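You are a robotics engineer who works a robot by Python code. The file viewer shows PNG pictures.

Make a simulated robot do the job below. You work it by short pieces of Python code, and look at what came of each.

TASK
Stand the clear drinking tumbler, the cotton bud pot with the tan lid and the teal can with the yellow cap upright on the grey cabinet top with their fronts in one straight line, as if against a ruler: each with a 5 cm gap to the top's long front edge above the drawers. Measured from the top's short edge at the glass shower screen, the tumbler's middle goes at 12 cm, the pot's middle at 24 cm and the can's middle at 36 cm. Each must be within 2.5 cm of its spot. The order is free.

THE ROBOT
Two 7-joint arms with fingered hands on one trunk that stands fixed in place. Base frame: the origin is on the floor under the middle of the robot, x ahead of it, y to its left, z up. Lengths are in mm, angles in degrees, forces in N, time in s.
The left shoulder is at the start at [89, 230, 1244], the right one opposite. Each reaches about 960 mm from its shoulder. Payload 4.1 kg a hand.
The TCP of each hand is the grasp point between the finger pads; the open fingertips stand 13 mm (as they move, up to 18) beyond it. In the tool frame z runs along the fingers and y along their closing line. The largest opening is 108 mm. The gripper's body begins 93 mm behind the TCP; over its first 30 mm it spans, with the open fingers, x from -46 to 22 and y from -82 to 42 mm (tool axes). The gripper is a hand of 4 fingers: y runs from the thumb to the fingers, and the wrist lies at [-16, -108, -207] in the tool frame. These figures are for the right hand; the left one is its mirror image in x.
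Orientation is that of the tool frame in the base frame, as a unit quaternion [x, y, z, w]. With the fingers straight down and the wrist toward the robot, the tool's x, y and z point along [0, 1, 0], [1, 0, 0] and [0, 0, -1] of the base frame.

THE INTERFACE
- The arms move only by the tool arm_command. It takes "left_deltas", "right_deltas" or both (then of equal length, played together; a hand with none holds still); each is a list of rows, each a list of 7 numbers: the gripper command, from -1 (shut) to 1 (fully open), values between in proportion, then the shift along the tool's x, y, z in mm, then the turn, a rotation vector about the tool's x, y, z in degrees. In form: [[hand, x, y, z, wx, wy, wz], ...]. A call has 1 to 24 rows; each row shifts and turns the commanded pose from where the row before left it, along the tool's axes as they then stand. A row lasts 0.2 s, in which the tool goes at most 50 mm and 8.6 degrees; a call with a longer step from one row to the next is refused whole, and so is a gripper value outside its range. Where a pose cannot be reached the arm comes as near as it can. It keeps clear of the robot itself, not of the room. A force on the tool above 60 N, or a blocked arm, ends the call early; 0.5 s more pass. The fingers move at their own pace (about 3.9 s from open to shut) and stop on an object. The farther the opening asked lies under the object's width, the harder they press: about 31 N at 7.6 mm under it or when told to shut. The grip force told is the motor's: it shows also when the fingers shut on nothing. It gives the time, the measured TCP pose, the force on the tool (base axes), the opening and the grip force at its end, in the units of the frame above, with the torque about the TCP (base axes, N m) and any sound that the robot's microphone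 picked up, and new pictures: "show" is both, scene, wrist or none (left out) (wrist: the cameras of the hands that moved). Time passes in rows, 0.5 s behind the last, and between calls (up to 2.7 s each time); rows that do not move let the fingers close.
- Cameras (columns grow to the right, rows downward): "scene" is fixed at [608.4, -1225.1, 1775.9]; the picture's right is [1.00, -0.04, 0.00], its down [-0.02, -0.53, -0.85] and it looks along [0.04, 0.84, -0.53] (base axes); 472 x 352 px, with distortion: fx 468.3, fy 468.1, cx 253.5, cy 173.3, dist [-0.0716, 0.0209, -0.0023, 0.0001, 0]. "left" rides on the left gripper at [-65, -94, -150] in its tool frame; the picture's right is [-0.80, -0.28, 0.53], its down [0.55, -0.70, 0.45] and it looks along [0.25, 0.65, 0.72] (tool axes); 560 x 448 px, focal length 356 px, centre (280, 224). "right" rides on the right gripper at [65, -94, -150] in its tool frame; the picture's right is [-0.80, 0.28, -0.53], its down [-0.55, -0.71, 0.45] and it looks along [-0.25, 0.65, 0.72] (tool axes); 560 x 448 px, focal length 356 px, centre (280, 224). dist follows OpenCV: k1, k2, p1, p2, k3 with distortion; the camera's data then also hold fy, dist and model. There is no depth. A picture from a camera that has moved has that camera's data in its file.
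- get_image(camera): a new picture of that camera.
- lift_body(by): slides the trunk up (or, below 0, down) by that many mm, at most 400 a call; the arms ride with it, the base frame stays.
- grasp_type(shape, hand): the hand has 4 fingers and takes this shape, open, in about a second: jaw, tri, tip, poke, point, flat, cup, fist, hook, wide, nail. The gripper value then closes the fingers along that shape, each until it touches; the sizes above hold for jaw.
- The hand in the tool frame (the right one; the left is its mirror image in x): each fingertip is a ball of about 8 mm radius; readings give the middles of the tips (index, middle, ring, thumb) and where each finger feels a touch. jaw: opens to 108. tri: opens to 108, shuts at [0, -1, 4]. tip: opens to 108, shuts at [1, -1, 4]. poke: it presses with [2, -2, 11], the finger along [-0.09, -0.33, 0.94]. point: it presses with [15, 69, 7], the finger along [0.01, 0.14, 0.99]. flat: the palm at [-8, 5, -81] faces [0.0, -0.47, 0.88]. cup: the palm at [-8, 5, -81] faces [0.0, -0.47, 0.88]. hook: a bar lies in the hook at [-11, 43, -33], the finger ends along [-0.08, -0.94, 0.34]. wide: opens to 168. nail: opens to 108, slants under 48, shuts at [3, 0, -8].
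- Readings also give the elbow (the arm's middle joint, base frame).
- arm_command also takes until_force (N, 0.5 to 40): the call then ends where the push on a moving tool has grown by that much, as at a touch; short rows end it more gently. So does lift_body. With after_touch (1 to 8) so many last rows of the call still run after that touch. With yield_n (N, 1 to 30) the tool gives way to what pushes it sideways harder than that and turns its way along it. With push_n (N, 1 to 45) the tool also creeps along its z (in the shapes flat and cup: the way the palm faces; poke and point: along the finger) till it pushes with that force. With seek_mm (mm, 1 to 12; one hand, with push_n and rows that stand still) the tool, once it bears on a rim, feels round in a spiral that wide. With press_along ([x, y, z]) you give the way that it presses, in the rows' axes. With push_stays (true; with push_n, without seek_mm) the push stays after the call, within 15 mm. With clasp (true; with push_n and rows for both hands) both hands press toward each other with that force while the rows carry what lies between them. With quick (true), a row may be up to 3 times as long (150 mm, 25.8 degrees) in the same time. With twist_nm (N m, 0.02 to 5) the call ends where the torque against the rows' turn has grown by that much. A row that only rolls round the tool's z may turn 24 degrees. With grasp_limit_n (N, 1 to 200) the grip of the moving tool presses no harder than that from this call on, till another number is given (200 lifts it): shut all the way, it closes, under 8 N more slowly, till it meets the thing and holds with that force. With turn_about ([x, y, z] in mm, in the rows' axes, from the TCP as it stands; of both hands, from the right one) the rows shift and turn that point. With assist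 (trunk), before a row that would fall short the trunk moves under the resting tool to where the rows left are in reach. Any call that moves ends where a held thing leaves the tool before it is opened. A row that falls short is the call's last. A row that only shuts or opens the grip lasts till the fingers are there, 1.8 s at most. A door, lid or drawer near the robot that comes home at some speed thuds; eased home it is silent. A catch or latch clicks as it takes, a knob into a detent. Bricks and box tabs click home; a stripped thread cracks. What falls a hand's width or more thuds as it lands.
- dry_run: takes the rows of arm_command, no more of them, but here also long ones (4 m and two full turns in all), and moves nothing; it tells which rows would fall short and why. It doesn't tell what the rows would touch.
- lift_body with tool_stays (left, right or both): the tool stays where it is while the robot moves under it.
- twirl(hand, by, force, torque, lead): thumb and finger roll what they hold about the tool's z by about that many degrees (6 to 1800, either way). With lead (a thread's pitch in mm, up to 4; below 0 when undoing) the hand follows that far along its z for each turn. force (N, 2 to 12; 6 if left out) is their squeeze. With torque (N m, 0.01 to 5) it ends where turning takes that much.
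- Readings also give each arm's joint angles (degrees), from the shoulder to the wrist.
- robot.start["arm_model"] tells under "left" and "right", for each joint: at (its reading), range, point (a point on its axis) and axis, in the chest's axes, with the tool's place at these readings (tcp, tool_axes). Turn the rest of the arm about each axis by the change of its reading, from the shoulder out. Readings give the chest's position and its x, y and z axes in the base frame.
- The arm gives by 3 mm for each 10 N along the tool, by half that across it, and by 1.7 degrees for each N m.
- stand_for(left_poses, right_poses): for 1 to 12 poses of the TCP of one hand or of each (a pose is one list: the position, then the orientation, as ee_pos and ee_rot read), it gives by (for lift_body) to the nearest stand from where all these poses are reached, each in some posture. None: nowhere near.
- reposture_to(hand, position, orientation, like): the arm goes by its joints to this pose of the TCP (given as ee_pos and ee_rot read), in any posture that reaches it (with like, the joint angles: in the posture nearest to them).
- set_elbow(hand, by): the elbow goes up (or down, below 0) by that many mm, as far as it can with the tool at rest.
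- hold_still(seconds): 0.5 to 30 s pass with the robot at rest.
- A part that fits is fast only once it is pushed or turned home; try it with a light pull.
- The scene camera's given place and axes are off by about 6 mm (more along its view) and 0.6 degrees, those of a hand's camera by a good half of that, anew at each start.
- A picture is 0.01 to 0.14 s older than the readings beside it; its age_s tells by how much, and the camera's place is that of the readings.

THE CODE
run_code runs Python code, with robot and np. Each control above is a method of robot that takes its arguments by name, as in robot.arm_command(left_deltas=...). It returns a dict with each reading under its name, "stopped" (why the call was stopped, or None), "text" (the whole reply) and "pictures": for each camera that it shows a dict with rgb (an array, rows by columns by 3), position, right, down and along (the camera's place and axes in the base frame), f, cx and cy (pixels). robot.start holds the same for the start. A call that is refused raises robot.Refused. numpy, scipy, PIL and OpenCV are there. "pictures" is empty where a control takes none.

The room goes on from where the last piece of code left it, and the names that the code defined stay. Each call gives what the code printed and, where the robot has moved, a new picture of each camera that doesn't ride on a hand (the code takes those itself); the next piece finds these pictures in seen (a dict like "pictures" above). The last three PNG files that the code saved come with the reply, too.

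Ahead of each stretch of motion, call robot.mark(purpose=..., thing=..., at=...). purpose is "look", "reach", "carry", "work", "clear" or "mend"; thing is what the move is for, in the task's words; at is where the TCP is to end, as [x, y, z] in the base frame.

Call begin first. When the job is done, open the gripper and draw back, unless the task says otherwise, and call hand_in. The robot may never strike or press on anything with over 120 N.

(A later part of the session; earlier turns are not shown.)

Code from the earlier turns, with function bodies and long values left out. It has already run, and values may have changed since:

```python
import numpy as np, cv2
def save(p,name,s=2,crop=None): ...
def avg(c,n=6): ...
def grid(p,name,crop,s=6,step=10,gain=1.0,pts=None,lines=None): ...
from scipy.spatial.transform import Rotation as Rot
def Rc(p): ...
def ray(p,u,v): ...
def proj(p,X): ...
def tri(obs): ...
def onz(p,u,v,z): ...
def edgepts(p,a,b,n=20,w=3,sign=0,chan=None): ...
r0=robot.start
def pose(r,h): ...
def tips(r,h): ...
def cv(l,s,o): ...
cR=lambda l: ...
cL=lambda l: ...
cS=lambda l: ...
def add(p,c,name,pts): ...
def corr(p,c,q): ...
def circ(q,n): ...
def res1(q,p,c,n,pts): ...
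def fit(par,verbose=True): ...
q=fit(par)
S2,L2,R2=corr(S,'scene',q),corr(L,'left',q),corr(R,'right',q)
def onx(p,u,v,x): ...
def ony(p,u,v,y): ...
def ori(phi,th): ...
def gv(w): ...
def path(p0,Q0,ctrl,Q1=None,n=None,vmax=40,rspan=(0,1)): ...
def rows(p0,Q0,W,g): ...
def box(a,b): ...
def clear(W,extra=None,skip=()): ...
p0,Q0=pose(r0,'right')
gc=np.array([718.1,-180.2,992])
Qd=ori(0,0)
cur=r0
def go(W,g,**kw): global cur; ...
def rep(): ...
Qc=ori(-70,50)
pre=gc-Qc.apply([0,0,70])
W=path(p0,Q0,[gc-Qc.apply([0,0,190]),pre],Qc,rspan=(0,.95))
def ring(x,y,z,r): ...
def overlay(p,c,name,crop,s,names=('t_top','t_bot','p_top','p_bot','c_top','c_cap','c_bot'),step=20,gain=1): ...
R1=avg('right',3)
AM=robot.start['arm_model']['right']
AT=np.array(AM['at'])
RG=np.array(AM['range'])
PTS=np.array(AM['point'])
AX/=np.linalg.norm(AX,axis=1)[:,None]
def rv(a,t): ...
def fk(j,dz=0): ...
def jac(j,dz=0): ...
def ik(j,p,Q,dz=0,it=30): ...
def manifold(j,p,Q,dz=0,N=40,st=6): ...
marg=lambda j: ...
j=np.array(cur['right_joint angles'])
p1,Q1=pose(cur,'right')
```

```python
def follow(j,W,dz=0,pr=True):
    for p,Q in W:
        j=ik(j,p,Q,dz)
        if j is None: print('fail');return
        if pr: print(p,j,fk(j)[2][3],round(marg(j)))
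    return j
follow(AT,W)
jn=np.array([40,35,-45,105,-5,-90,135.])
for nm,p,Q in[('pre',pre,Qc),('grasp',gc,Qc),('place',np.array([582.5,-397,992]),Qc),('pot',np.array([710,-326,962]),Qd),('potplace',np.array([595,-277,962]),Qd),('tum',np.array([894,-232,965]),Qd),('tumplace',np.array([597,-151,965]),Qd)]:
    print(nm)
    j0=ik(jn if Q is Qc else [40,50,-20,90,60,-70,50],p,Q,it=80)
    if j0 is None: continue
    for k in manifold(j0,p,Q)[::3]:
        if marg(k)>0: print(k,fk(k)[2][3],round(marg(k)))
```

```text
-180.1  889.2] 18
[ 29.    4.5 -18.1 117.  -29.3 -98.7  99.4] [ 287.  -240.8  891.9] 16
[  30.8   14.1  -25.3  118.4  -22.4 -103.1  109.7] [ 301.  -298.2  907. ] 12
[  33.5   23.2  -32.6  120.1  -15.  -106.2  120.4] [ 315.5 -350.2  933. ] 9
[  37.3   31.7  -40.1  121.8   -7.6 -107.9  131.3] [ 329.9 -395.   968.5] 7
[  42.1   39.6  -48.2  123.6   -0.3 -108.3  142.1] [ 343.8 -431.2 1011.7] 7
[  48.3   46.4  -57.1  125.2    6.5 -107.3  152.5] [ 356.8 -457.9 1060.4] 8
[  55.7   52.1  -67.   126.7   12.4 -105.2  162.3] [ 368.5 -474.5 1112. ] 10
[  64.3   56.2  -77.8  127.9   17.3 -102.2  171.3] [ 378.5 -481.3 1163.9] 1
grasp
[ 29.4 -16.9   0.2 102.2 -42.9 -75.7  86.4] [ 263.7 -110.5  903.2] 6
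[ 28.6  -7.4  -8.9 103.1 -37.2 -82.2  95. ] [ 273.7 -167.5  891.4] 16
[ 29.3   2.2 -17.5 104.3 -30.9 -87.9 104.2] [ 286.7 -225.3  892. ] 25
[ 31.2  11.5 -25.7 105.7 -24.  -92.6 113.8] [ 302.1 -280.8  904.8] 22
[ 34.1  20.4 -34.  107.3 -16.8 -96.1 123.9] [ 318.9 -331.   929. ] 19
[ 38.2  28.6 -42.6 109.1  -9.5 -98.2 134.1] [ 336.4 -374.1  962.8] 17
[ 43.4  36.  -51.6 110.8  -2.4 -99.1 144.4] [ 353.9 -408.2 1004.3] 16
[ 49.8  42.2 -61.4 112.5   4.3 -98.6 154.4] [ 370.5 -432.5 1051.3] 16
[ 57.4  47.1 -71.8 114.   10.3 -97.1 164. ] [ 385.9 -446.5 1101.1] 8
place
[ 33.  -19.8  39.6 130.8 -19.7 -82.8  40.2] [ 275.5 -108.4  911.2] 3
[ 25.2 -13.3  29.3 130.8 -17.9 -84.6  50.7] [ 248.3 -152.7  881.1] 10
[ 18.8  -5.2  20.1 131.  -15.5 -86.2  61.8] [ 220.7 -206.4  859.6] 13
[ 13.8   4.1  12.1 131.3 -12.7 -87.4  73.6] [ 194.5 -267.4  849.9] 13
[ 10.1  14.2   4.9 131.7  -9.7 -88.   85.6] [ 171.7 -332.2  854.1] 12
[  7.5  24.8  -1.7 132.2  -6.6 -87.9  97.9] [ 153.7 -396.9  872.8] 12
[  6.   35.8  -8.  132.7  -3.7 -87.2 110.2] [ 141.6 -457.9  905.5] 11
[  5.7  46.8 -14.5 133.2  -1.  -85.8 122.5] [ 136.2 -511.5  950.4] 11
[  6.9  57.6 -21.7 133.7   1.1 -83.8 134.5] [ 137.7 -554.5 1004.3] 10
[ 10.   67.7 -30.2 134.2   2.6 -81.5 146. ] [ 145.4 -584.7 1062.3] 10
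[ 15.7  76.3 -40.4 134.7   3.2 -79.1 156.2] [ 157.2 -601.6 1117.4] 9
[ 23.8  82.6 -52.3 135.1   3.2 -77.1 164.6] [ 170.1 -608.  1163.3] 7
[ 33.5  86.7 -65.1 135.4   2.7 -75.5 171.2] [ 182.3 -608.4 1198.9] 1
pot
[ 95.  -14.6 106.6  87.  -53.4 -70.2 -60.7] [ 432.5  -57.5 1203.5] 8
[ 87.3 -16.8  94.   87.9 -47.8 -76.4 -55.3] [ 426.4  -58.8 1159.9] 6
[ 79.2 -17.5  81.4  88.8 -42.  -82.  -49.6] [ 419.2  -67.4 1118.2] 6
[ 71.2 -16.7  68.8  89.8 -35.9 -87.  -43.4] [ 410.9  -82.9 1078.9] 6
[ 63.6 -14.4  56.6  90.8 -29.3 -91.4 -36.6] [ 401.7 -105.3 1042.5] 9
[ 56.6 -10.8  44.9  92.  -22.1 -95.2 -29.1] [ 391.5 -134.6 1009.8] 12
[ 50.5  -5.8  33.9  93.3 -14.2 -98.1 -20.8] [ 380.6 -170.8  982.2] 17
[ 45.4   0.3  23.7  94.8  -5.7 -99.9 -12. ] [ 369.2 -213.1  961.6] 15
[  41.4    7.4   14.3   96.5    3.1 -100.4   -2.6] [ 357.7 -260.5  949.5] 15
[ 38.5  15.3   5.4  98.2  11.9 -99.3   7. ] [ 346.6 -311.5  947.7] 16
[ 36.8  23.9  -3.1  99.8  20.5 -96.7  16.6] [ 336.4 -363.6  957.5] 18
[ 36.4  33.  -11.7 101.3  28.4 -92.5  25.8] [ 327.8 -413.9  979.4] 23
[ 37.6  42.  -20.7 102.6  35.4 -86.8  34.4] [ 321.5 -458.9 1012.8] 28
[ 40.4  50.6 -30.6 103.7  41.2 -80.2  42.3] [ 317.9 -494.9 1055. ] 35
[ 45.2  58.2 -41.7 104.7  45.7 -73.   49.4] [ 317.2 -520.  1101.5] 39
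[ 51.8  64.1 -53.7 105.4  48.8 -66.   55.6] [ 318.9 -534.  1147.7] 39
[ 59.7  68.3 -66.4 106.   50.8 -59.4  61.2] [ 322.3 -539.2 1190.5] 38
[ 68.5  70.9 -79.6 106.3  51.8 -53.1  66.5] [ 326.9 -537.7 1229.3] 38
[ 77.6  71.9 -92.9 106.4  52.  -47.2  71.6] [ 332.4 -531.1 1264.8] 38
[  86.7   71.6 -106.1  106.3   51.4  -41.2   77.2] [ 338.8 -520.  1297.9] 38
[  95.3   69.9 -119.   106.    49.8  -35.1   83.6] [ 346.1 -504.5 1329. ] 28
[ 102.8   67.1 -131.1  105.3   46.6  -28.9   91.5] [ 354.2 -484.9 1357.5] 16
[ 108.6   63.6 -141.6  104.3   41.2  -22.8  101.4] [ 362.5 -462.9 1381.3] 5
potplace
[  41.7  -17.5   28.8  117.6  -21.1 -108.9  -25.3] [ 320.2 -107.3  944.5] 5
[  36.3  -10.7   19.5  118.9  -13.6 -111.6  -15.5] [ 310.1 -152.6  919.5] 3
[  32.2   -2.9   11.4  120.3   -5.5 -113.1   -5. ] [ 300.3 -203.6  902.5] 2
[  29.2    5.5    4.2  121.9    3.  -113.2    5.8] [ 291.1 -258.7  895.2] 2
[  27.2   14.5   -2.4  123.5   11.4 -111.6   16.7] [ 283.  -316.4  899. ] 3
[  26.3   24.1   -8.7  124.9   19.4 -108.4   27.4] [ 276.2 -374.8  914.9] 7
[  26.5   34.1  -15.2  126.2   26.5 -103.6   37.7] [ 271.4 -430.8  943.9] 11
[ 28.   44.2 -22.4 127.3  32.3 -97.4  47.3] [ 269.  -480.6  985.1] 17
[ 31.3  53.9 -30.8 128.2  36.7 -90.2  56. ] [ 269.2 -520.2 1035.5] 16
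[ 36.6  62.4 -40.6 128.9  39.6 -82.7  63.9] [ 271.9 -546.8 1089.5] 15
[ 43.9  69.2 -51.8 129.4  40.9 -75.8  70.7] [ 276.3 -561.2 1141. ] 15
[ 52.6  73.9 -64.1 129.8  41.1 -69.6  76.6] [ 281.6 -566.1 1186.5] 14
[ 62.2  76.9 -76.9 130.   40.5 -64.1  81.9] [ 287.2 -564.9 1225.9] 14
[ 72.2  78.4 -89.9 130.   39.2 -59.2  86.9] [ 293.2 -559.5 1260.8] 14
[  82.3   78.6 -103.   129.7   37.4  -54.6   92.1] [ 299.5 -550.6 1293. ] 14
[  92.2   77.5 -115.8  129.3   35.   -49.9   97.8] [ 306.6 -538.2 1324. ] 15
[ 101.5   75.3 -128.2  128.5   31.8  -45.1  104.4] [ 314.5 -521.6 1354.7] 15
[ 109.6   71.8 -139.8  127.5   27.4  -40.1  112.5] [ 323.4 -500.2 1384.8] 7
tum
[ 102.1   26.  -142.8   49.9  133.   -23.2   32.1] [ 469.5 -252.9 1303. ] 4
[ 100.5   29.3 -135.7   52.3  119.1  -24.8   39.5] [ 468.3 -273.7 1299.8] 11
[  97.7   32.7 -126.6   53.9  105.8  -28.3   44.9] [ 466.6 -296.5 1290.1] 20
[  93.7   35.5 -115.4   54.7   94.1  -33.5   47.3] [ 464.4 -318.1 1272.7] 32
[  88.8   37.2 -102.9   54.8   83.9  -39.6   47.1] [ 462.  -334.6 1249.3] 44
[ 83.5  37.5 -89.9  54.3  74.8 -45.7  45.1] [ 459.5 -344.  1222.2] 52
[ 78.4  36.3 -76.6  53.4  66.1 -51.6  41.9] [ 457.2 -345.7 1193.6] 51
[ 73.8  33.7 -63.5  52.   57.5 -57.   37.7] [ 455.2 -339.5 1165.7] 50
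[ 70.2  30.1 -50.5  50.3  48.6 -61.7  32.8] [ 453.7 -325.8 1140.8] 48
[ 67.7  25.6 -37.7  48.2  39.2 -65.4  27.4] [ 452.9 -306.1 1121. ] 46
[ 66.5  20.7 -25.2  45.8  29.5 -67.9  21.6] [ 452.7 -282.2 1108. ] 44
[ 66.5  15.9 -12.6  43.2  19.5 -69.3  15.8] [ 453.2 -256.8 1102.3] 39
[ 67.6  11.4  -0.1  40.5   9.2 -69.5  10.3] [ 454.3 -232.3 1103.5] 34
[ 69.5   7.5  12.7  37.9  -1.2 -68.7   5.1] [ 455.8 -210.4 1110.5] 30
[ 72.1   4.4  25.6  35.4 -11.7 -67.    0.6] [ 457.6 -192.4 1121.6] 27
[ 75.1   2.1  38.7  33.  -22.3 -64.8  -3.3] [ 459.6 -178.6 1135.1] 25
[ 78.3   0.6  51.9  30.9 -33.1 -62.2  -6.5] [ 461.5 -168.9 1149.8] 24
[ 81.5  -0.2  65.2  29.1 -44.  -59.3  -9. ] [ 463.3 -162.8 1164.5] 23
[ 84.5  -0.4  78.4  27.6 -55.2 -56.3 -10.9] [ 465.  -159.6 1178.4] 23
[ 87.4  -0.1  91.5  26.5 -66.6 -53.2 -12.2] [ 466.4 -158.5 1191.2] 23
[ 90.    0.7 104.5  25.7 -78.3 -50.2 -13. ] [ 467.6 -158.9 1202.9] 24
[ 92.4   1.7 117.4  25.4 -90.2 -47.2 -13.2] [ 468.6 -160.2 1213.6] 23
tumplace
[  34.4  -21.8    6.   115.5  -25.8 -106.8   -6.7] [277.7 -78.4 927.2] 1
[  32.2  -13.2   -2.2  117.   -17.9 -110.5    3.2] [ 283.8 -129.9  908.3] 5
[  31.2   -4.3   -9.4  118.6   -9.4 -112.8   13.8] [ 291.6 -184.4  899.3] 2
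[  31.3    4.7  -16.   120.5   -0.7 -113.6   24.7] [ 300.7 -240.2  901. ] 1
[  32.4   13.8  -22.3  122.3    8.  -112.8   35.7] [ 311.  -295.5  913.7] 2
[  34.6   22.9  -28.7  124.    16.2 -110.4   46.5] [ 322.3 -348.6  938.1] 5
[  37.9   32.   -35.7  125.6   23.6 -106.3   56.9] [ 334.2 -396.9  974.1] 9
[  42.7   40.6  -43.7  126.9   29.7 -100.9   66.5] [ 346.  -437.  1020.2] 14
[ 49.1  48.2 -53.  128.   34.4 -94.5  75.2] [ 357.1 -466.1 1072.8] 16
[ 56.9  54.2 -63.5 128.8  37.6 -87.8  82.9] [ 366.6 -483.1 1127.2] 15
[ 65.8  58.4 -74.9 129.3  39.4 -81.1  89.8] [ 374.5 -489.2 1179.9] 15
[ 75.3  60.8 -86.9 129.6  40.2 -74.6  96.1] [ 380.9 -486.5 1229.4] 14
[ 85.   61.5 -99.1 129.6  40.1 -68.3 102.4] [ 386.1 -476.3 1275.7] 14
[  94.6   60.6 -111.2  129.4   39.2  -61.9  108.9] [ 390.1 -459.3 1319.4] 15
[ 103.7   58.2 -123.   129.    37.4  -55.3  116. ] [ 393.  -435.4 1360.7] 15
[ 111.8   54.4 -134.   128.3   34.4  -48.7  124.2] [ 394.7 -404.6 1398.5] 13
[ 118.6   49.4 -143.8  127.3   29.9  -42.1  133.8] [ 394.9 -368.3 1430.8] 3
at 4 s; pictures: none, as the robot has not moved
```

```python
follow(AT,W)
def jpath(a,b,n=12):
    o=[]
    for f in np.linspace(0,1,n):
        p,M,ps,_=fk(a+(b-a)*f);o.append((p,Rot.from_matrix(M),ps))
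    return o
jc=np.array(cur['right_joint angles'])
for back in (70,110):
  for j0 in ([42,40,-48,124,0,-108,142],[56,52,-67,127,12,-105,162]):
    jb=ik(j0,gc-Qc.apply([0,0,back]),Qc);o=jpath(jc,jb)
    print(back,jb,clear([(a,b) for a,b,c in o]))
for a,b,c in o: print(a,b.apply([0,0,100]),c[3],c[5])
```

```text
[ 476.5 -475.3 1186. ] [ -0.5  89.2  31.1 129.1  85.3 -85.1  39.7] [  96.1 -622.1 1224.4] 15
[ 481.7 -463.3 1182.4] [ -0.1  89.5  29.3 130.8  83.4 -83.4  44.8] [  97.5 -622.  1225.5] 13
[ 490.5 -443.5 1176.3] [  0.8  90.2  25.7 133.5  79.8 -80.5  53.5] [ 100.3 -621.7 1229.3] 11
[ 503.2 -416.  1167.4] [  3.   92.2  18.9 137.   73.9 -76.2  66.7] [ 105.9 -620.6 1240.4] 7
[ 517.3 -386.9 1157.3] [  8.5  96.    7.1 140.4  66.1 -71.4  82.6] [ 114.9 -617.7 1262.8] 4
[ 532.  -358.4 1146.6] [ 24.1  97.1 -13.8 143.6  57.  -70.7  98.7] [ 137.5 -613.6 1273.7] 0
[ 547.4 -330.5 1135.2] [ 33.2  87.2 -23.4 145.4  48.2 -81.5 108.5] [ 184.6 -608.1 1223.3] -1
[ 563.7 -303.6 1122.8] [ 38.4  78.1 -30.7 145.8  39.4 -90.7 117.2] [ 229.5 -591.  1180.6] -2
[ 581.  -277.7 1109.4] [ 41.8  69.6 -37.4 144.6  30.7 -98.3 125.1] [ 269.2 -565.8 1143.7] -1
[ 599.5 -253.5 1094.8] [  43.9   61.7  -43.1  141.8   22.4 -104.   132.1] [ 301.6 -535.7 1111.2] 2
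[ 619.4 -231.6 1078.5] [  45.1   54.7  -47.7  137.4   14.8 -107.9  138.5] [ 325.9 -503.8 1082.8] 7
[ 639.6 -214.2 1061.6] [  45.6   48.8  -50.9  132.1    8.6 -109.7  144.4] [ 341.6 -474.7 1059.5] 5
[ 654.9 -204.3 1048.3] [  45.6   45.1  -52.6  127.7    4.9 -109.9  148.4] [ 349.1 -455.6 1045.2] 5
[ 664.5 -199.8 1039.9] [  45.8   44.3  -53.4  125.4    4.2 -108.3  148.6] [ 351.5 -450.7 1042.7] 7
[ 667.7 -198.5 1037. ] [  45.9   44.   -53.7  124.6    4.  -107.8  148.7] [ 352.1 -449.3 1041.9] 7
70 [  42.2   39.6  -48.3  123.6   -0.2 -108.2  142.2] {'can': 40, 'pot': 24, 'tum': 153, 'jug': 122, 'handle': 163, 'soap': 196, 'soap2': 212, 'wall': 282, 'top': 76, 'glass': 77, 'mirror': 210}
70 [  55.7   52.   -66.9  126.7   12.4 -105.2  162.2] {'can': 40, 'pot': 15, 'tum': 153, 'jug': 123, 'handle': 163, 'soap': 196, 'soap2': 212, 'wall': 282, 'top': 80, 'glass': 77, 'mirror': 215}
110 [  41.9   41.3  -46.   130.3    1.4 -113.6  141. ] {'can': 60, 'pot': 51, 'tum': 190, 'jug': 147, 'handle': 186, 'soap': 227, 'soap2': 242, 'wall': 311, 'top': 103, 'glass': 91, 'mirror': 213}
110 [  55.6   54.9  -64.6  133.5   14.7 -109.5  162.2] {'can': 60, 'pot': 51, 'tum': 190, 'jug': 147, 'handle': 186, 'soap': 227, 'soap2': 242, 'wall': 311, 'top': 107, 'glass': 91, 'mirror': 218}
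[ 597.2 -249.  1097.3] [ 56.2  30.6 -76.9] [ 271.  -503.5 1389.7] [ 409.2 -232.4 1235.8]
[ 602.5 -344.6 1147.5] [ 68.6  14.5 -71.3] [ 218.1 -530.7 1405.2] [ 406.4 -285.8 1261.1]
[ 589.3 -429.7 1184. ] [ 76.1   0.8 -64.8] [ 167.6 -557.  1400. ] [ 396.4 -336.  1278. ]
[ 566.8 -498.8 1199. ] [ 79.6  -9.6 -59.8] [ 126.1 -581.1 1375.8] [ 383.8 -378.9 1282.4]
[ 545.7 -546.7 1190.8] [ 80.6 -15.8 -57.1] [  99.  -601.1 1336.3] [ 374.1 -410.6 1273.6]
[ 534.9 -569.3 1163.9] [ 80.4 -17.5 -56.9] [  90.4 -615.2 1286.9] [ 372.2 -427.3 1254.2]
[ 539.  -564.1 1127.2] [ 79.9 -14.9 -58.3] [ 101.8 -621.3 1234.2] [ 380.1 -425.8 1229.3]
[ 557.2 -531.1 1090.7] [ 79.3  -8.5 -60.3] [ 132.4 -617.5 1185. ] [ 396.8 -404.6 1205.2]
[ 584.1 -472.8 1063.1] [ 78.4   0.3 -62.1] [ 179.2 -602.6 1145.3] [ 417.8 -364.3 1187.1]
[ 611.7 -394.6 1049.3] [ 76.8  10.1 -63.3] [ 237.  -576.  1120.2] [ 436.7 -307.3 1178.1]
[ 631.9 -303.9 1050.2] [ 74.4  19.2 -64. ] [ 299.5 -537.7 1112.4] [ 446.8 -238.8 1178. ]
[ 638.9 -209.  1062.7] [ 72.   26.2 -64.3] [ 360.  -488.7 1122.9] [ 443.1 -165.2 1183.3]
at 4 s; pictures: none, as the robot has not moved
```

```python
from scipy.optimize import minimize
jC=ik([42,40,-48,124,0,-108,142],pre,Qc)
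def cost(jb):
    o=jpath(jc,jb,7)+jpath(jb,jC,7)
    X=np.array([a for a,b,c in o]);Ln=np.linalg.norm(np.diff(X,axis=0),axis=1).sum()
    an=sum(np.degrees((o[i][1].inv()*o[i+1][1]).magnitude()) for i in range(len(o)-1))
    pen=(1100-X[:10,2]).clip(0).sum()+(X[:10,0]-620).clip(0).sum()
    return Ln+2*an+3*pen+.7*(np.abs(jb-jc).max()+np.abs(jb-jC).max())
for j0 in ([24,97,-14,140,57,-70,98],[-10,100,0,135,20,-85,160]):
    s=minimize(cost,j0,bounds=[(a+4,b-4) for a,b in RG],method='L-BFGS-B',options=dict(maxiter=40,eps=.01))
    jB=s.x;print(s.fun,jB)
    o=jpath(jc,jB,7)+jpath(jB,jC,7)
    for a,b,c in o: print(a,b.apply([0,0,100]),c[3],c[5])
    print(clear([(a,b) for a,b,c in o]))
```

```text
698.5767494614184 [  5.3 115.7 -17.6 140.   34.8 -36.3 148.9]
[ 597.2 -249.  1097.3] [ 56.2  30.6 -76.9] [ 271.  -503.5 1389.7] [ 409.2 -232.4 1235.8]
[ 594.2 -289.6 1116.6] [ 55.5  27.4 -78.5] [ 233.8 -514.9 1414.7] [ 406.8 -268.1 1255.2]
[ 586.9 -325.6 1132.4] [ 54.7  27.1 -79.2] [ 195.4 -528.3 1427.1] [ 400.5 -303.9 1272.4]
[ 576.9 -352.7 1142.4] [ 53.6  30.  -78.9] [ 159.4 -543.  1427.4] [ 391.5 -337.7 1284.6]
[ 566.6 -367.7 1146.1] [ 51.8  36.1 -77.5] [ 129.5 -558.4 1416.8] [ 381.9 -367.1 1290. ]
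[ 557.9 -368.5 1144.6] [ 49.1  45.  -74.6] [ 108.3 -573.5 1397.9] [ 374.3 -389.9 1288.4]
[ 551.5 -354.3 1140.6] [ 44.7  55.5 -70.1] [  97.9 -587.1 1373.8] [ 370.9 -404.5 1280.8]
[ 551.5 -354.3 1140.6] [ 44.7  55.5 -70.1] [  97.9 -587.1 1373.8] [ 370.9 -404.5 1280.8]
[ 580.  -387.6 1125.4] [ 56.8  49.3 -65.8] [ 111.  -612.6 1294.9] [ 384.4 -413.8 1251.3]
[ 607.3 -398.2 1100. ] [ 64.7  43.1 -62.9] [ 141.2 -617.4 1216. ] [ 405.2 -402.7 1218.1]
[ 633.2 -382.7 1071.6] [ 69.2  37.6 -61.6] [ 185.2 -600.6 1143.6] [ 430.2 -369.5 1187.6]
[ 655.1 -341.4 1047.9] [ 71.3  33.  -61.9] [ 237.9 -562.6 1083.2] [ 454.3 -314.8 1165.3]
[ 668.4 -277.8 1035.2] [ 71.9  29.3 -63.1] [ 293.1 -505.2 1038.8] [ 470.5 -241.4 1154.9]
[ 667.7 -198.5 1037. ] [ 72.   26.2 -64.3] [ 344.  -431.5 1012.2] [ 471.9 -154.7 1157.6]
{'can': 40, 'pot': 5, 'tum': 153, 'jug': 105, 'handle': 140, 'soap': 196, 'soap2': 212, 'wall': 280, 'top': 98, 'glass': 77, 'mirror': 232}
719.4014552094679 [  0.  103.5 -10.9 140.   24.7 -44.  151.7]
[ 597.2 -249.  1097.3] [ 56.2  30.6 -76.9] [ 271.  -503.5 1389.7] [ 409.2 -232.4 1235.8]
[ 596.4 -300.1 1126.8] [ 59.3  27.  -75.9] [ 225.7 -524.1 1408.5] [ 404.1 -275.5 1258.1]
[ 589.2 -342.5 1148.2] [ 61.4  26.5 -74.3] [ 181.4 -545.2 1411. ] [ 394.  -316.3 1274.8]
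[ 579.4 -372.1 1159.1] [ 62.6  29.7 -72.1] [ 143.  -565.9 1398.1] [ 381.7 -351.8 1282.9]
[ 570.8 -385.  1159.8] [ 62.5  36.2 -69.2] [ 114.9 -585.  1372.3] [ 370.8 -379.4 1281.4]
[ 565.9 -378.7 1153.4] [ 60.6  45.8 -65. ] [ 100.3 -601.1 1337.1] [ 364.6 -396.6 1271.5]
[ 564.7 -352.1 1144.4] [ 56.1  57.4 -59.6] [ 101.3 -612.6 1297.3] [ 364.9 -401.2 1256.3]
[ 564.7 -352.1 1144.4] [ 56.1  57.4 -59.6] [ 101.3 -612.6 1297.3] [ 364.9 -401.2 1256.3]
[ 589.3 -386.  1127. ] [ 66.6  49.2 -56.1] [ 115.6 -620.5 1228. ] [ 379.8 -406.4 1229.6]
[ 612.5 -395.6 1100. ] [ 72.4  42.  -54.7] [ 145.7 -612.9 1161.7] [ 401.3 -392.7 1201.1]
[ 634.9 -378.7 1071. ] [ 74.8  36.3 -55.6] [ 188.5 -589.3 1103.7] [ 426.7 -359.  1176.2]
[ 654.4 -336.8 1047.5] [ 74.7  32.2 -58.1] [ 239.5 -550.3 1058. ] [ 451.  -305.9 1159.4]
[ 666.9 -274.5 1035.2] [ 73.4  29.1 -61.3] [ 293.2 -497.  1027.2] [ 468.2 -236.3 1153.1]
[ 667.7 -198.5 1037. ] [ 72.   26.2 -64.3] [ 344.  -431.5 1012.2] [ 471.9 -154.7 1157.6]
{'can': 40, 'pot': 3, 'tum': 153, 'jug': 109, 'handle': 143, 'soap': 196, 'soap2': 212, 'wall': 282, 'top': 96, 'glass': 77, 'mirror': 224}
at 4 s; pictures: none, as the robot has not moved
```

```python
def dev(X):
    a,b=X[0],X[-1];t=np.clip((X-a)@(b-a)/((b-a)@(b-a)),0,1);return np.linalg.norm(X-a-np.outer(t,b-a),axis=1).max()
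for pB in ([580,-380,1100],[560,-400,1090],[590,-340,1100],[580,-420,1100]):
  for QB in (Qc,ori(-60,48)):
    for j0 in ([20,65,-20,135,10,-90,130],[25,80,-40,135,15,-85,150]):
        jB=ik(j0,np.array(pB,float),QB);o=jpath(jc,jB);X=np.array([a for a,b,c in o])
        print(pB,jB,o[-1][2][3],round(dev(X)),X.min(0),X.max(0),min(clear([(a,b) for a,b,c in o]).items(),key=lambda t:t[1]))
print('pink bottle',onz(R2,420,412,900),onz(R2,510,410,1050),onz(R2,510,410,1100),onz(R2,373,431,900))
```

```text
[580, -380, 1100] [ 19.6  63.2 -17.5 141.7  16.3 -98.7 134.3] [ 197.1 -568.5 1058.3] 183 [ 525.4 -531.9 1097.3] [ 599.7 -249.  1208.5] ('pot', 93)
[580, -380, 1100] [ 26.9  82.7 -34.5 143.   20.9 -88.3 153.9] [ 182.5 -606.7 1178.5] 144 [ 543.  -498.2 1097.3] [ 598.9 -249.  1188.9] ('pot', 93)
[580, -380, 1100] [ 14.4  68.3 -11.6 140.9  24.6 -86.3 127.9] [ 166.7 -587.6 1081.4] 156 [ 536.3 -509.2 1097.3] [ 599.2 -249.  1197. ] ('pot', 93)
[580, -380, 1100] [ 21.5  90.4 -30.8 141.3  24.4 -71.6 149.1] [ 149.5 -616.  1219.7] 111 [ 556.2 -469.3 1097.3] [ 598.7 -249.  1176. ] ('pot', 93)
[560, -400, 1090] [ 12.   65.7 -12.9 143.4  16.3 -94.6 134.6] [ 158.4 -581.5 1061.7] 153 [ 521.4 -522.6 1090. ] [ 598.3 -249.  1197.8] ('pot', 93)
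[560, -400, 1090] [ 18.5  88.9 -31.3 144.3  19.  -82.  157.5] [ 145.8 -616.5 1205.6] 109 [ 540.8 -482.7 1090. ] [ 597.6 -249.  1174.4] ('pot', 93)
[560, -400, 1090] [  5.9  70.6  -6.2 142.2  24.5 -81.6 128. ] [ 127.5 -597.7 1087.6] 128 [ 532.  -499.7 1090. ] [ 597.9 -249.  1185.2] ('pot', 93)
[560, -400, 1090] [ 10.7  98.  -26.6 141.8  20.5 -63.7 155.1] [ 115.9 -618.1 1259.3] 75 [ 553.3 -450.  1090. ] [ 597.6 -249.  1157.7] ('pot', 93)
[590, -340, 1100] [  27.    58.3  -25.1  141.6   13.1 -105.3  135.5] [ 240.5 -543.8 1046.9] 229 [ 523.  -542.2 1097.3] [ 599.9 -249.  1212.3] ('pot', 93)
[590, -340, 1100] [ 34.6  73.9 -39.6 143.1  19.3 -97.8 152.3] [ 231.3 -584.3 1143.3] 198 [ 537.2 -514.5 1097.3] [ 599.1 -249.  1198. ] ('pot', 93)
[590, -340, 1100] [ 22.7  63.4 -19.4 141.6  21.3 -93.5 129.3] [ 211.2 -566.5 1065.4] 204 [ 533.7 -518.  1097.3] [ 599.3 -249.  1202.7] ('pot', 93)
[590, -340, 1100] [ 30.6  81.2 -36.2 142.4  23.8 -82.5 146.7] [ 197.1 -602.2 1176.3] 168 [ 549.7 -485.3 1097.3] [ 598.8 -249.  1187. ] ('pot', 93)
[580, -420, 1100] [ 12.8  67.2 -10.6 139.2  19.5 -91.  132.8] [ 160.9 -585.8 1073.1] 147 [ 533.2 -532.3 1097.3] [ 600.7 -249.  1205.9] ('pot', 93)
[580, -420, 1100] [ 19.1  90.6 -29.7 140.   21.9 -77.4 155.7] [ 143.9 -617.  1217.9] 100 [ 555.  -490.4 1097.3] [ 599.8 -249.  1181.6] ('pot', 93)
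[580, -420, 1100] [  7.3  72.1  -4.8 137.8  27.8 -78.4 125.9] [ 132.3 -600.9 1099.4] 122 [ 544.5 -509.9 1097.3] [ 600.3 -249.  1193.8] ('pot', 93)
[580, -420, 1100] [ 12.1  98.8 -25.9 137.4  23.9 -59.7 152.4] [ 117.1 -617.1 1266.2] 69 [ 567.6 -462.7 1097.3] [ 599.9 -249.  1164.7] ('pot', 93)
pink bottle [ 609.6 -910.6  900. ] [ 601.  -908.9 1050. ] [ 563.1 -823.5 1100. ] [ 544.8 -814.9  900. ]
at 4 s; pictures: none, as the robot has not moved
```

```python
pB=np.array([602,-400,1095.]);QB=ori(-64,49)
jB=ik([20,70,-20,135,20,-88,135],pB,QB);o=jpath(jc,jB);X=np.array([a for a,b,c in o]);print(jB,dev(X),clear([(a,b) for a,b,c in o]))
assert dev(X)<185
robot.mark(purpose='mend',thing='teal can with the yellow cap',at=pB.tolist())
cur=robot.reposture_to(hand='right',position=pB.tolist(),orientation=QB.as_quat().tolist(),like=jB.tolist());rep()
p,Q=pose(cur,'right')
W=path(p,Q,[[625,-215,1085],gc-Qc.apply([0,0,70]),gc],Qc,vmax=32,rspan=(0,.65))
follow(np.array(cur['right_joint angles']),W);print(clear(W))
print(robot.dry_run(right_deltas=rows(p,Q,W,1))['text'])
```

```text
[ 16.5  71.7 -16.5 136.5  22.6 -83.3 133.6] 156.34841187474785 {'can': 109, 'pot': 93, 'tum': 235, 'jug': 165, 'handle': 211, 'soap': 270, 'soap2': 286, 'wall': 338, 'top': 159, 'glass': 133, 'mirror': 215}
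stopped None {'ee_pos': [601.7, -400.5, 1094.8], 'ee_rot': [0.887, 0.203, 0.404, -0.091], 'force': [-1.2, 0.2, -0.4], 'wrist_torque': [0.0, 0.0, 0.0], 'gripper_width': 81.2, 'grip_force': 0.2, 'shape': 'jaw', 'fingertips': [[8.5, 46.8, 3.6], [-10.1, 47.1, 4.2], [-26.8, 49.8, 0.2], [-5.4, -48.0, 3.2]], 'joint angles': [17.4, 75.9, -19.6, 137.4, 22.7, -81.8, 138.0], 'elbow': [168.3, -605.2, 1126.2]} {'time': 7.5, 'chest position': [2.9, -1.8, 1212.3]}
[ 602.3 -395.7 1094.5] [ 18.6  75.1 -20.7 136.9  22.5 -82.3 137.9] [ 172.1 -599.5 1124.3] 7
[ 604.2 -381.2 1093.7] [ 21.6  73.2 -23.6 137.5  21.3 -85.6 138.7] [ 187.  -593.3 1116.6] 6
[ 607.5 -357.1 1092.1] [ 26.3  69.7 -28.1 138.3  19.2 -90.8 140. ] [ 212.4 -580.9 1104.1] 6
[ 612.1 -325.9 1089.7] [ 31.7  64.9 -33.6 138.6  16.5 -97.2 141.4] [ 245.4 -560.9 1089.2] 5
[ 617.3 -294.9 1086.5] [  36.4   59.8  -38.6  138.    13.7 -103.   142.8] [ 277.1 -537.2 1076.1] 6
[ 623.4 -264.1 1082.3] [  40.3   54.8  -43.1  136.6   11.  -107.7  144.2] [ 305.9 -510.7 1065. ] 7
[ 631.2 -234.1 1076. ] [  43.5   49.8  -47.1  134.2    8.5 -111.3  145.7] [ 330.7 -482.8 1055.8] 4
[ 643.8 -208.3 1063.8] [  45.7   45.5  -50.6  130.4    5.9 -112.4  147.1] [ 348.3 -457.5 1047.2] 3
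[ 664.8 -199.8 1041.7] [  45.7   43.9  -52.7  125.3    4.1 -108.5  147.8] [ 351.  -448.7 1040.4] 7
[ 686.8 -191.6 1020.5] [  46.    42.2  -54.5  119.8    2.8 -104.5  148.6] [ 355.  -438.6 1034.8] 11
[ 704.1 -185.3 1004.6] [  46.3   40.7  -55.7  115.3    1.9 -101.4  149.2] [ 358.9 -429.8 1031.1] 14
[ 714.6 -181.5  995.1] [ 46.6  39.8 -56.4 112.6   1.5 -99.6 149.6] [ 361.5 -424.  1029.1] 15
[ 718.1 -180.2  992. ] [ 46.7  39.5 -56.7 111.6   1.3 -98.9 149.7] [ 362.4 -422.1 1028.4] 16
{'can': 16, 'pot': 19, 'tum': 92, 'jug': 151, 'handle': 132, 'soap': 144, 'soap2': 161, 'wall': 232, 'top': 56, 'glass': 57, 'mirror': 243}
every row is in reach
right fingertips at the last pose, as now bent (base frame): [[742.0, -220.0, 997.0], [730.0, -224.0, 982.0], [718.0, -231.0, 972.0], [700.0, -134.0, 987.0]]
at 8 s; pictures: scene
```

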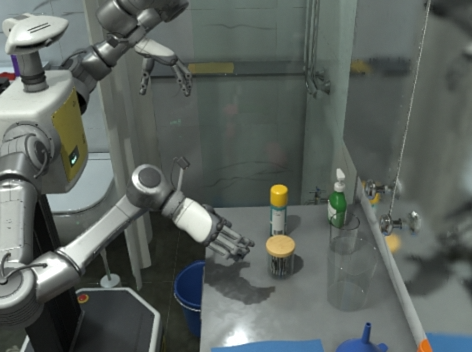

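```python
hc=np.array([np.sin(np.radians(70)),np.cos(np.radians(70)),0]);g=gc+2*hc
W=path(p,Q,[[630,-215,1082],g-Qc.apply([0,0,70]),g],Qc,vmax=30,rspan=(0,.65))
robot.mark(purpose='reach',thing='teal can with the yellow cap',at=g.tolist())
go(W,gv(80));print(g,np.degrees((pose(cur,'right')[1].inv()*Qc).as_rotvec()))
R3=avg('right',2);overlay(R3,'right','a.png',(0,0,560,448),2)
```

```text
stopped None {'ee_pos': [719.4, -177.9, 993.3], 'ee_rot': [0.892, 0.158, 0.415, -0.077], 'force': [1.0, 1.1, -1.2], 'wrist_torque': [0.0, 0.03, 0.0], 'gripper_width': 81.2, 'grip_force': 0.0, 'shape': 'jaw', 'fingertips': [[8.5, 46.8, 3.6], [-10.1, 47.1, 4.2], [-26.8, 49.8, 0.2], [-5.4, -48.0, 3.2]], 'joint angles': [46.5, 39.1, -56.1, 112.5, 1.2, -99.7, 149.2], 'elbow': [365.0, -421.7, 1025.1], "joints allow a turn about the tool's z of": [40.0, -110.0]} {'time': 10.6, 'chest position': [5.8, -1.0, 1211.3]}
[ 720.  -179.5  992. ] [-0.4  0.  -0.1]
at 11 s; pictures: scene, a.png
```

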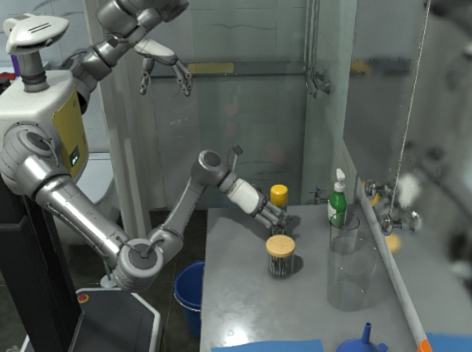

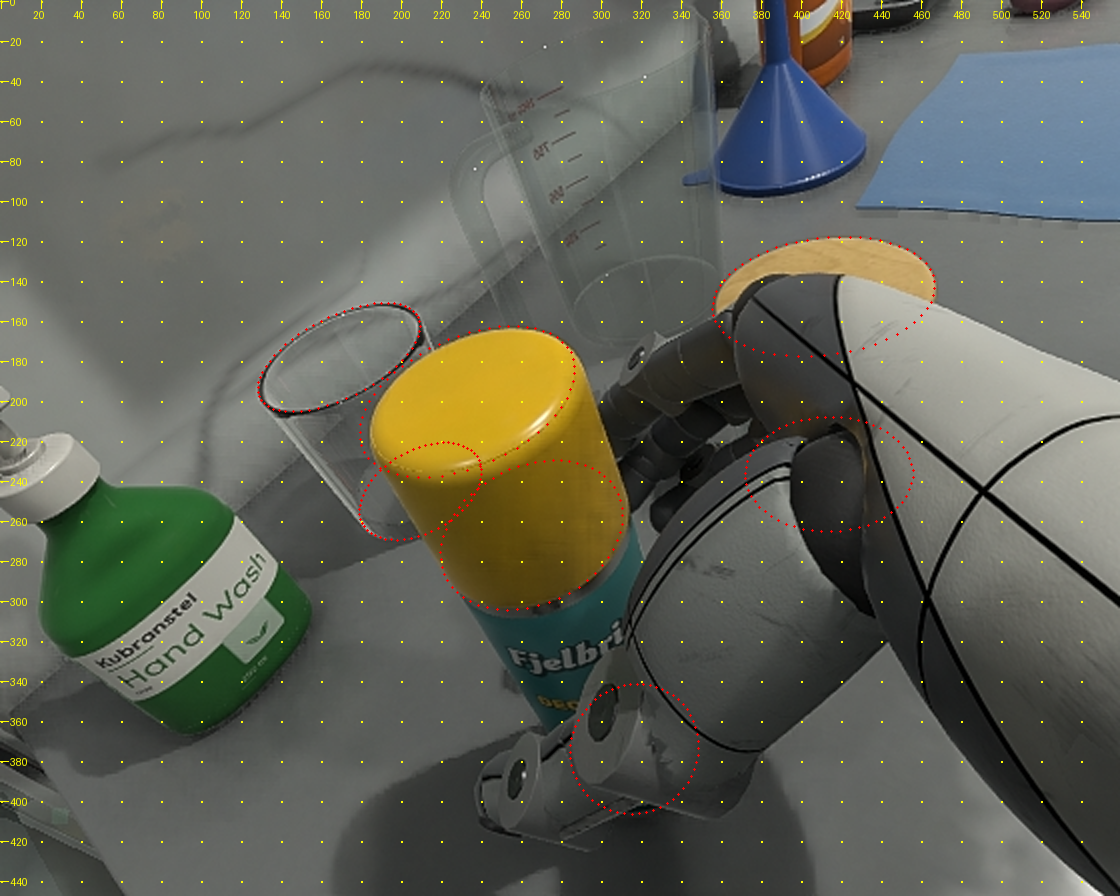

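```python
cur=robot.arm_command(right_deltas=[[-1,0,0,0,0,0,0]]*2,grasp_limit_n=14);rep()
R4=avg('right',2);overlay(R4,'right','a.png',(0,0,560,448),2)
```

```text
stopped None {'ee_pos': [719.2, -178.3, 993.4], 'ee_rot': [0.892, 0.158, 0.415, -0.077], 'force': [0.7, -0.4, -0.2], 'mean force': [0.04, -0.17, 0.01], 'wrist_torque': [-0.01, 0.01, 0.01], 'gripper_width': 39.9, 'grip_force': 13.8, 'shape': 'jaw', 'fingertips': [[8.8, 25.4, 4.4], [-10.2, 27.7, 3.4], [-27.1, 23.0, 0.0], [-3.5, -32.1, 3.3]], 'touch': [[7.3, 19.9, 3.4], [-9.6, 21.8, 5.5], [-25.6, 17.5, 2.1], [-2.2, -26.3, 2.9]], 'joint angles': [46.5, 39.1, -56.1, 112.6, 1.2, -99.6, 149.2], 'elbow': [365.0, -421.7, 1025.1], "joints allow a turn about the tool's z of": [40.0, -110.0]} {'time': 13.1, 'chest position': [5.8, -1.1, 1211.3]}
at 13 s; pictures: scene, a.png
```

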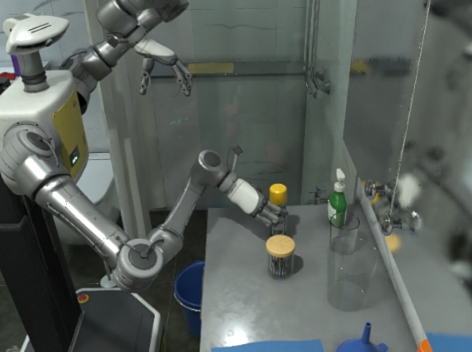

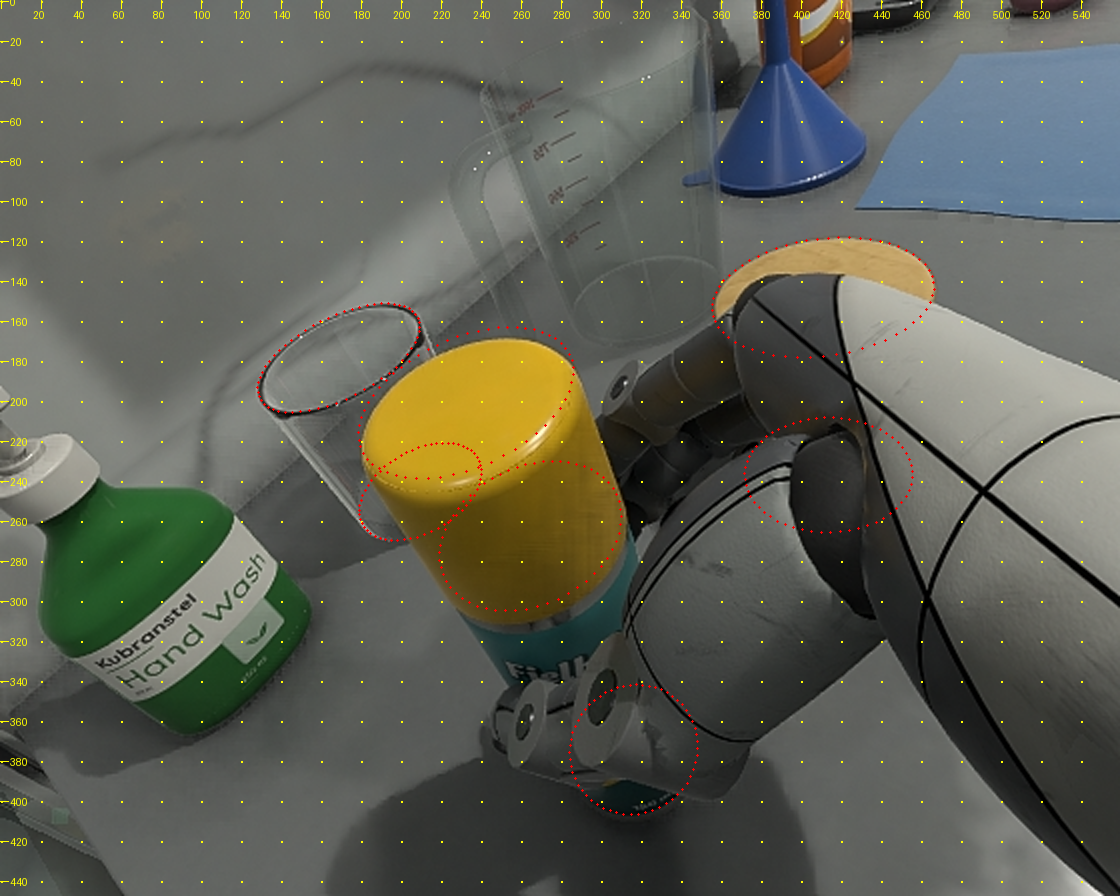

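```python
p,Q=pose(cur,'right');jc=np.array(cur['right_joint angles'])
def held(x,y,r,h): return Q.inv().apply(np.concatenate([ring(x,y,z,r)[::4] for z in np.linspace(900,900+h,6)])-p)
hcan=held(717.5,-177,23,163);off=Q.inv().apply(np.array([717.5,-177.5,900])-p)
Qp=Rot.from_euler('z',18,degrees=True)*Q
T_can=np.array([509.5+50+23,-396.7,900]);e=T_can-Qp.apply(off);print(e)
up=np.array([0,0,1.])
for ctrl in ([p+45*up,[650,-205,1035],[612,-310,1035],e+42*up,e+6*up],[p+125*up,[670,-300,1120],e+125*up,e+6*up]):
    W=path(p,Q,ctrl,Qp,vmax=30,rspan=(.1,.8));follow(jc,W);print(len(W),clear(W,hcan,skip=('can',)))
    print(robot.dry_run(right_deltas=rows(p,Q,W,-1))['text'])
```

```text
[ 584.4 -396.9  993.4]
[ 719.1 -178.3  997.2] [ 46.8  39.3 -55.7 112.4   1.8 -99.5 148.9] [ 365.6 -420.9 1027.6] 15
[ 718.  -178.8 1008.5] [  47.5   39.6  -55.   113.4    2.7 -100.7  148.3] [ 368.5 -421.4 1032.2] 14
[ 711.2 -181.4 1025.9] [  48.1   40.4  -53.7  115.8    4.  -102.7  147.4] [ 370.  -425.2 1038.6] 12
[ 689.4 -189.8 1036.7] [  46.5   43.3  -52.4  121.5    5.  -103.4  146.2] [ 358.5 -443.5 1041.2] 12
[ 664.7 -203.7 1035.8] [  43.3   46.9  -51.3  127.     5.1 -102.4  145.6] [ 337.6 -467.5 1040.3] 13
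[ 646.3 -225.4 1035.2] [ 39.6  51.7 -49.4 131.3   6.  -99.  144.7] [ 311.4 -496.2 1045.1] 13
[ 633.5 -250.8 1035. ] [ 35.5  57.2 -46.6 134.1   7.4 -93.6 143.8] [ 281.5 -525.5 1055.7] 10
[ 623.8 -277.6 1035. ] [ 31.1  62.9 -43.2 135.7   9.3 -86.8 142.9] [ 249.  -552.7 1071.4] 8
[ 614.4 -304.5 1035. ] [ 26.   68.8 -39.4 136.4  11.1 -79.1 142.2] [ 214.9 -576.4 1091.8] 8
[ 605.3 -331.6 1035.1] [ 20.3  74.8 -35.2 136.3  12.8 -70.4 141.9] [ 180.5 -595.6 1116.8] 8
[ 596.5 -358.7 1035.1] [ 13.8  80.5 -30.7 135.3  13.9 -61.4 142.2] [ 148.4 -609.3 1144.9] 9
[ 588.8 -383.  1028.5] [  7.7  83.7 -27.1 133.9  12.9 -55.7 143.6] [ 125.1 -615.4 1161.2] 10
[ 585.1 -394.5 1014.3] [  4.2  83.7 -26.1 132.3  10.6 -52.7 144.2] [ 114.3 -616.3 1158.5] 12
[ 584.4 -396.8 1003.2] [  3.3  82.5 -26.4 131.3   8.9 -52.  144.2] [ 111.6 -615.2 1150.2] 13
[ 584.4 -396.9  999.4] [  3.1  82.  -26.6 131.    8.4 -51.8 144.1] [ 111.2 -614.7 1146.8] 13
15 {'pot': 17, 'tum': 91, 'jug': 147, 'handle': 132, 'soap': 139, 'soap2': 147, 'wall': 230, 'top': 4, 'glass': 57, 'mirror': 212}
every row is in reach
right fingertips at the last pose, as now bent (base frame): [[607.0, -411.0, 1003.0], [599.0, -420.0, 989.0], [585.0, -425.0, 978.0], [565.0, -371.0, 995.0]]
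[ 719.2 -178.3  996.3] [ 46.7  39.3 -55.7 112.3   1.7 -99.4 149. ] [ 365.4 -420.8 1027.3] 16
[ 719.1 -178.4 1005.1] [  47.3   39.5  -55.2  112.9    2.4 -100.2  148.5] [ 368.  -420.9 1031. ] 15
[ 718.9 -179.1 1019.7] [  48.3   39.8  -54.2  113.9    3.7 -101.5  147.7] [ 372.  -421.1 1037.4] 13
[ 718.1 -180.9 1040.1] [  49.7   40.3  -52.8  115.2    5.5 -103.1  146.5] [ 376.9 -422.5 1046.7] 12
[ 716.2 -185.8 1065.9] [  50.9   42.   -50.6  117.4    8.3 -103.5  144.4] [ 379.3 -430.3 1059.7] 11
[ 711.9 -196.4 1092.8] [  51.8   44.5  -47.8  120.    11.6 -103.6  142. ] [ 377.9 -443.  1073.8] 11
[ 704.1 -215.6 1113. ] [  51.2   48.1  -44.6  123.    15.  -102.5  139.8] [ 368.  -463.3 1085.2] 12
[ 693.5 -241.9 1119.2] [ 48.4  52.6 -41.3 126.   17.6 -99.5 137.9] [ 346.6 -489.9 1090.5] 15
[ 681.3 -268.5 1119.5] [ 44.5  57.2 -37.9 128.6  19.8 -95.5 136.4] [ 319.5 -516.4 1094.5] 15
[ 667.1 -294.1 1119.6] [ 40.   61.9 -34.  131.   22.2 -91.1 135. ] [ 289.3 -541.3 1100.7] 13
[ 651.  -318.6 1119.5] [ 34.8  66.7 -29.7 133.1  24.7 -86.1 133.7] [ 255.8 -564.1 1109.6] 11
[ 633.  -341.7 1119.3] [ 28.5  71.7 -24.6 135.   27.2 -80.6 132.7] [ 219.2 -584.2 1121.9] 9
[ 614.  -363.4 1115.6] [ 20.5  76.4 -18.7 136.5  29.  -74.1 131.9] [ 179.7 -600.4 1135.8] 8
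[ 598.9 -380.5 1097.9] [ 11.5  78.6 -13.9 136.6  27.9 -67.3 130.9] [ 144.3 -608.9 1139. ] 7
[ 590.3 -390.2 1071.8] [  5.3  77.6 -12.2 135.9  24.5 -62.9 130.1] [ 123.  -609.5 1127.3] 8
[ 586.4 -394.6 1046.1] [  2.3  75.3 -12.9 134.8  20.6 -60.8 129.7] [ 112.2 -606.3 1109.7] 9
[ 585.  -396.3 1025.7] [  0.8  73.2 -14.  133.7  17.5 -59.4 129.3] [ 106.2 -602.4 1094.8] 10
[ 584.5 -396.8 1011.1] [  0.   71.7 -15.  132.7  15.4 -58.5 129. ] [ 102.8 -598.9 1083.9] 11
[ 584.4 -396.9 1002.3] [ -0.4  70.7 -15.6 132.1  14.1 -57.9 128.8] [ 100.9 -596.7 1077.3] 12
[ 584.4 -396.9  999.4] [ -0.5  70.4 -15.8 131.9  13.7 -57.7 128.7] [ 100.4 -595.9 1075.1] 12
20 {'pot': 20, 'tum': 91, 'jug': 129, 'handle': 131, 'soap': 139, 'soap2': 147, 'wall': 230, 'top': 3, 'glass': 57, 'mirror': 150}
every row is in reach
right fingertips at the last pose, as now bent (base frame): [[607.0, -411.0, 1003.0], [599.0, -420.0, 989.0], [585.0, -425.0, 978.0], [565.0, -371.0, 995.0]]
at 13 s; pictures: scene
```

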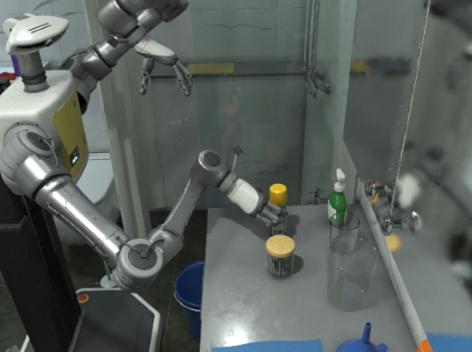

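```python
Qp=Rot.from_euler('z',12,degrees=True)*Q;e=T_can-Qp.apply(off)
W=path(p,Q,[p+45*up,[645,-205,1035],[604,-305,1035],e+42*up,e+10*up],Qp,vmax=28,rspan=(.1,.8));print(clear(W,hcan,skip=('can',)))
robot.mark(purpose='carry',thing='teal can with the yellow cap',at=e.tolist())
go(W,-1);print(e)
R5=avg('right',2);S5=avg('scene',3)
def drawcyl(p_,c,base,ax,r,hs):
    u=np.cross(ax,[0,1,0]);u/=np.linalg.norm(u);v=np.cross(ax,u);a=np.linspace(0,6.283,50)
    r=np.broadcast_to(r,len(hs))
    return np.concatenate([proj(corr(p_,c,q),base+ax*h+rr*(np.outer(np.cos(a),u)+np.outer(np.sin(a),v))) for h,rr in zip(hs,r)])
def edgeo(p_,c):
    pc=corr(p_,c,q);X=np.r_[np.linspace([q['fx'],q['sy'],q['z']],[q['fx']+.8,-700,q['z']],130),np.linspace([q['fx'],q['sy'],q['z']],[990,q['sy'],q['z']],90)]
    return proj(pc,X[(X-pc['position'])@pc['along']>20])
pp,QQ=pose(cur,'right');b=pp+QQ.apply(off);print(b)
grid(R5,'a.png',(0,0,560,448),2,20,pts=np.r_[drawcyl(R5,'right',b,up,23,[0,120,163]),edgeo(R5,'right')])
grid(S5,'b.png',(160,180,320,320),6,20,pts=np.r_[drawcyl(S5,'scene',b,up,23,[0,120,163])[::2],edgeo(S5,'scene')])
```

```text
{'pot': 20, 'tum': 91, 'jug': 152, 'handle': 132, 'soap': 139, 'soap2': 147, 'wall': 230, 'top': 3, 'glass': 57, 'mirror': 212}
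stopped None {'ee_pos': [583.9, -396.2, 1009.5], 'ee_rot': [0.87, 0.251, 0.408, -0.119], 'force': [-0.8, -0.3, 14.2], 'wrist_torque': [0.07, 0.35, 0.0], 'gripper_width': 24.6, 'grip_force': 14.4, 'shape': 'jaw', 'fingertips': [[7.7, 10.5, 2.0], [-10.4, 15.5, 3.2], [-27.0, 21.0, 0.1], [-0.4, -16.6, 1.5]], 'touch': [[10.0, 25.2, -66.2], None, [-28.1, 15.4, -2.3], [-5.4, -23.8, -21.6]], 'joint angles': [6.7, 80.5, -29.1, 133.7, 7.4, -61.8, 147.5], 'elbow': [121.1, -615.0, 1140.3], "joints allow a turn about the tool's z of": [70.0, -360.0]} {'time': 16.8, 'chest position': [2.3, -0.5, 1213.2]}
[ 584.3 -397.1  993.4]
[ 582.7 -395.8  916.1]
at 17 s; pictures: scene, a.png, b.png
```

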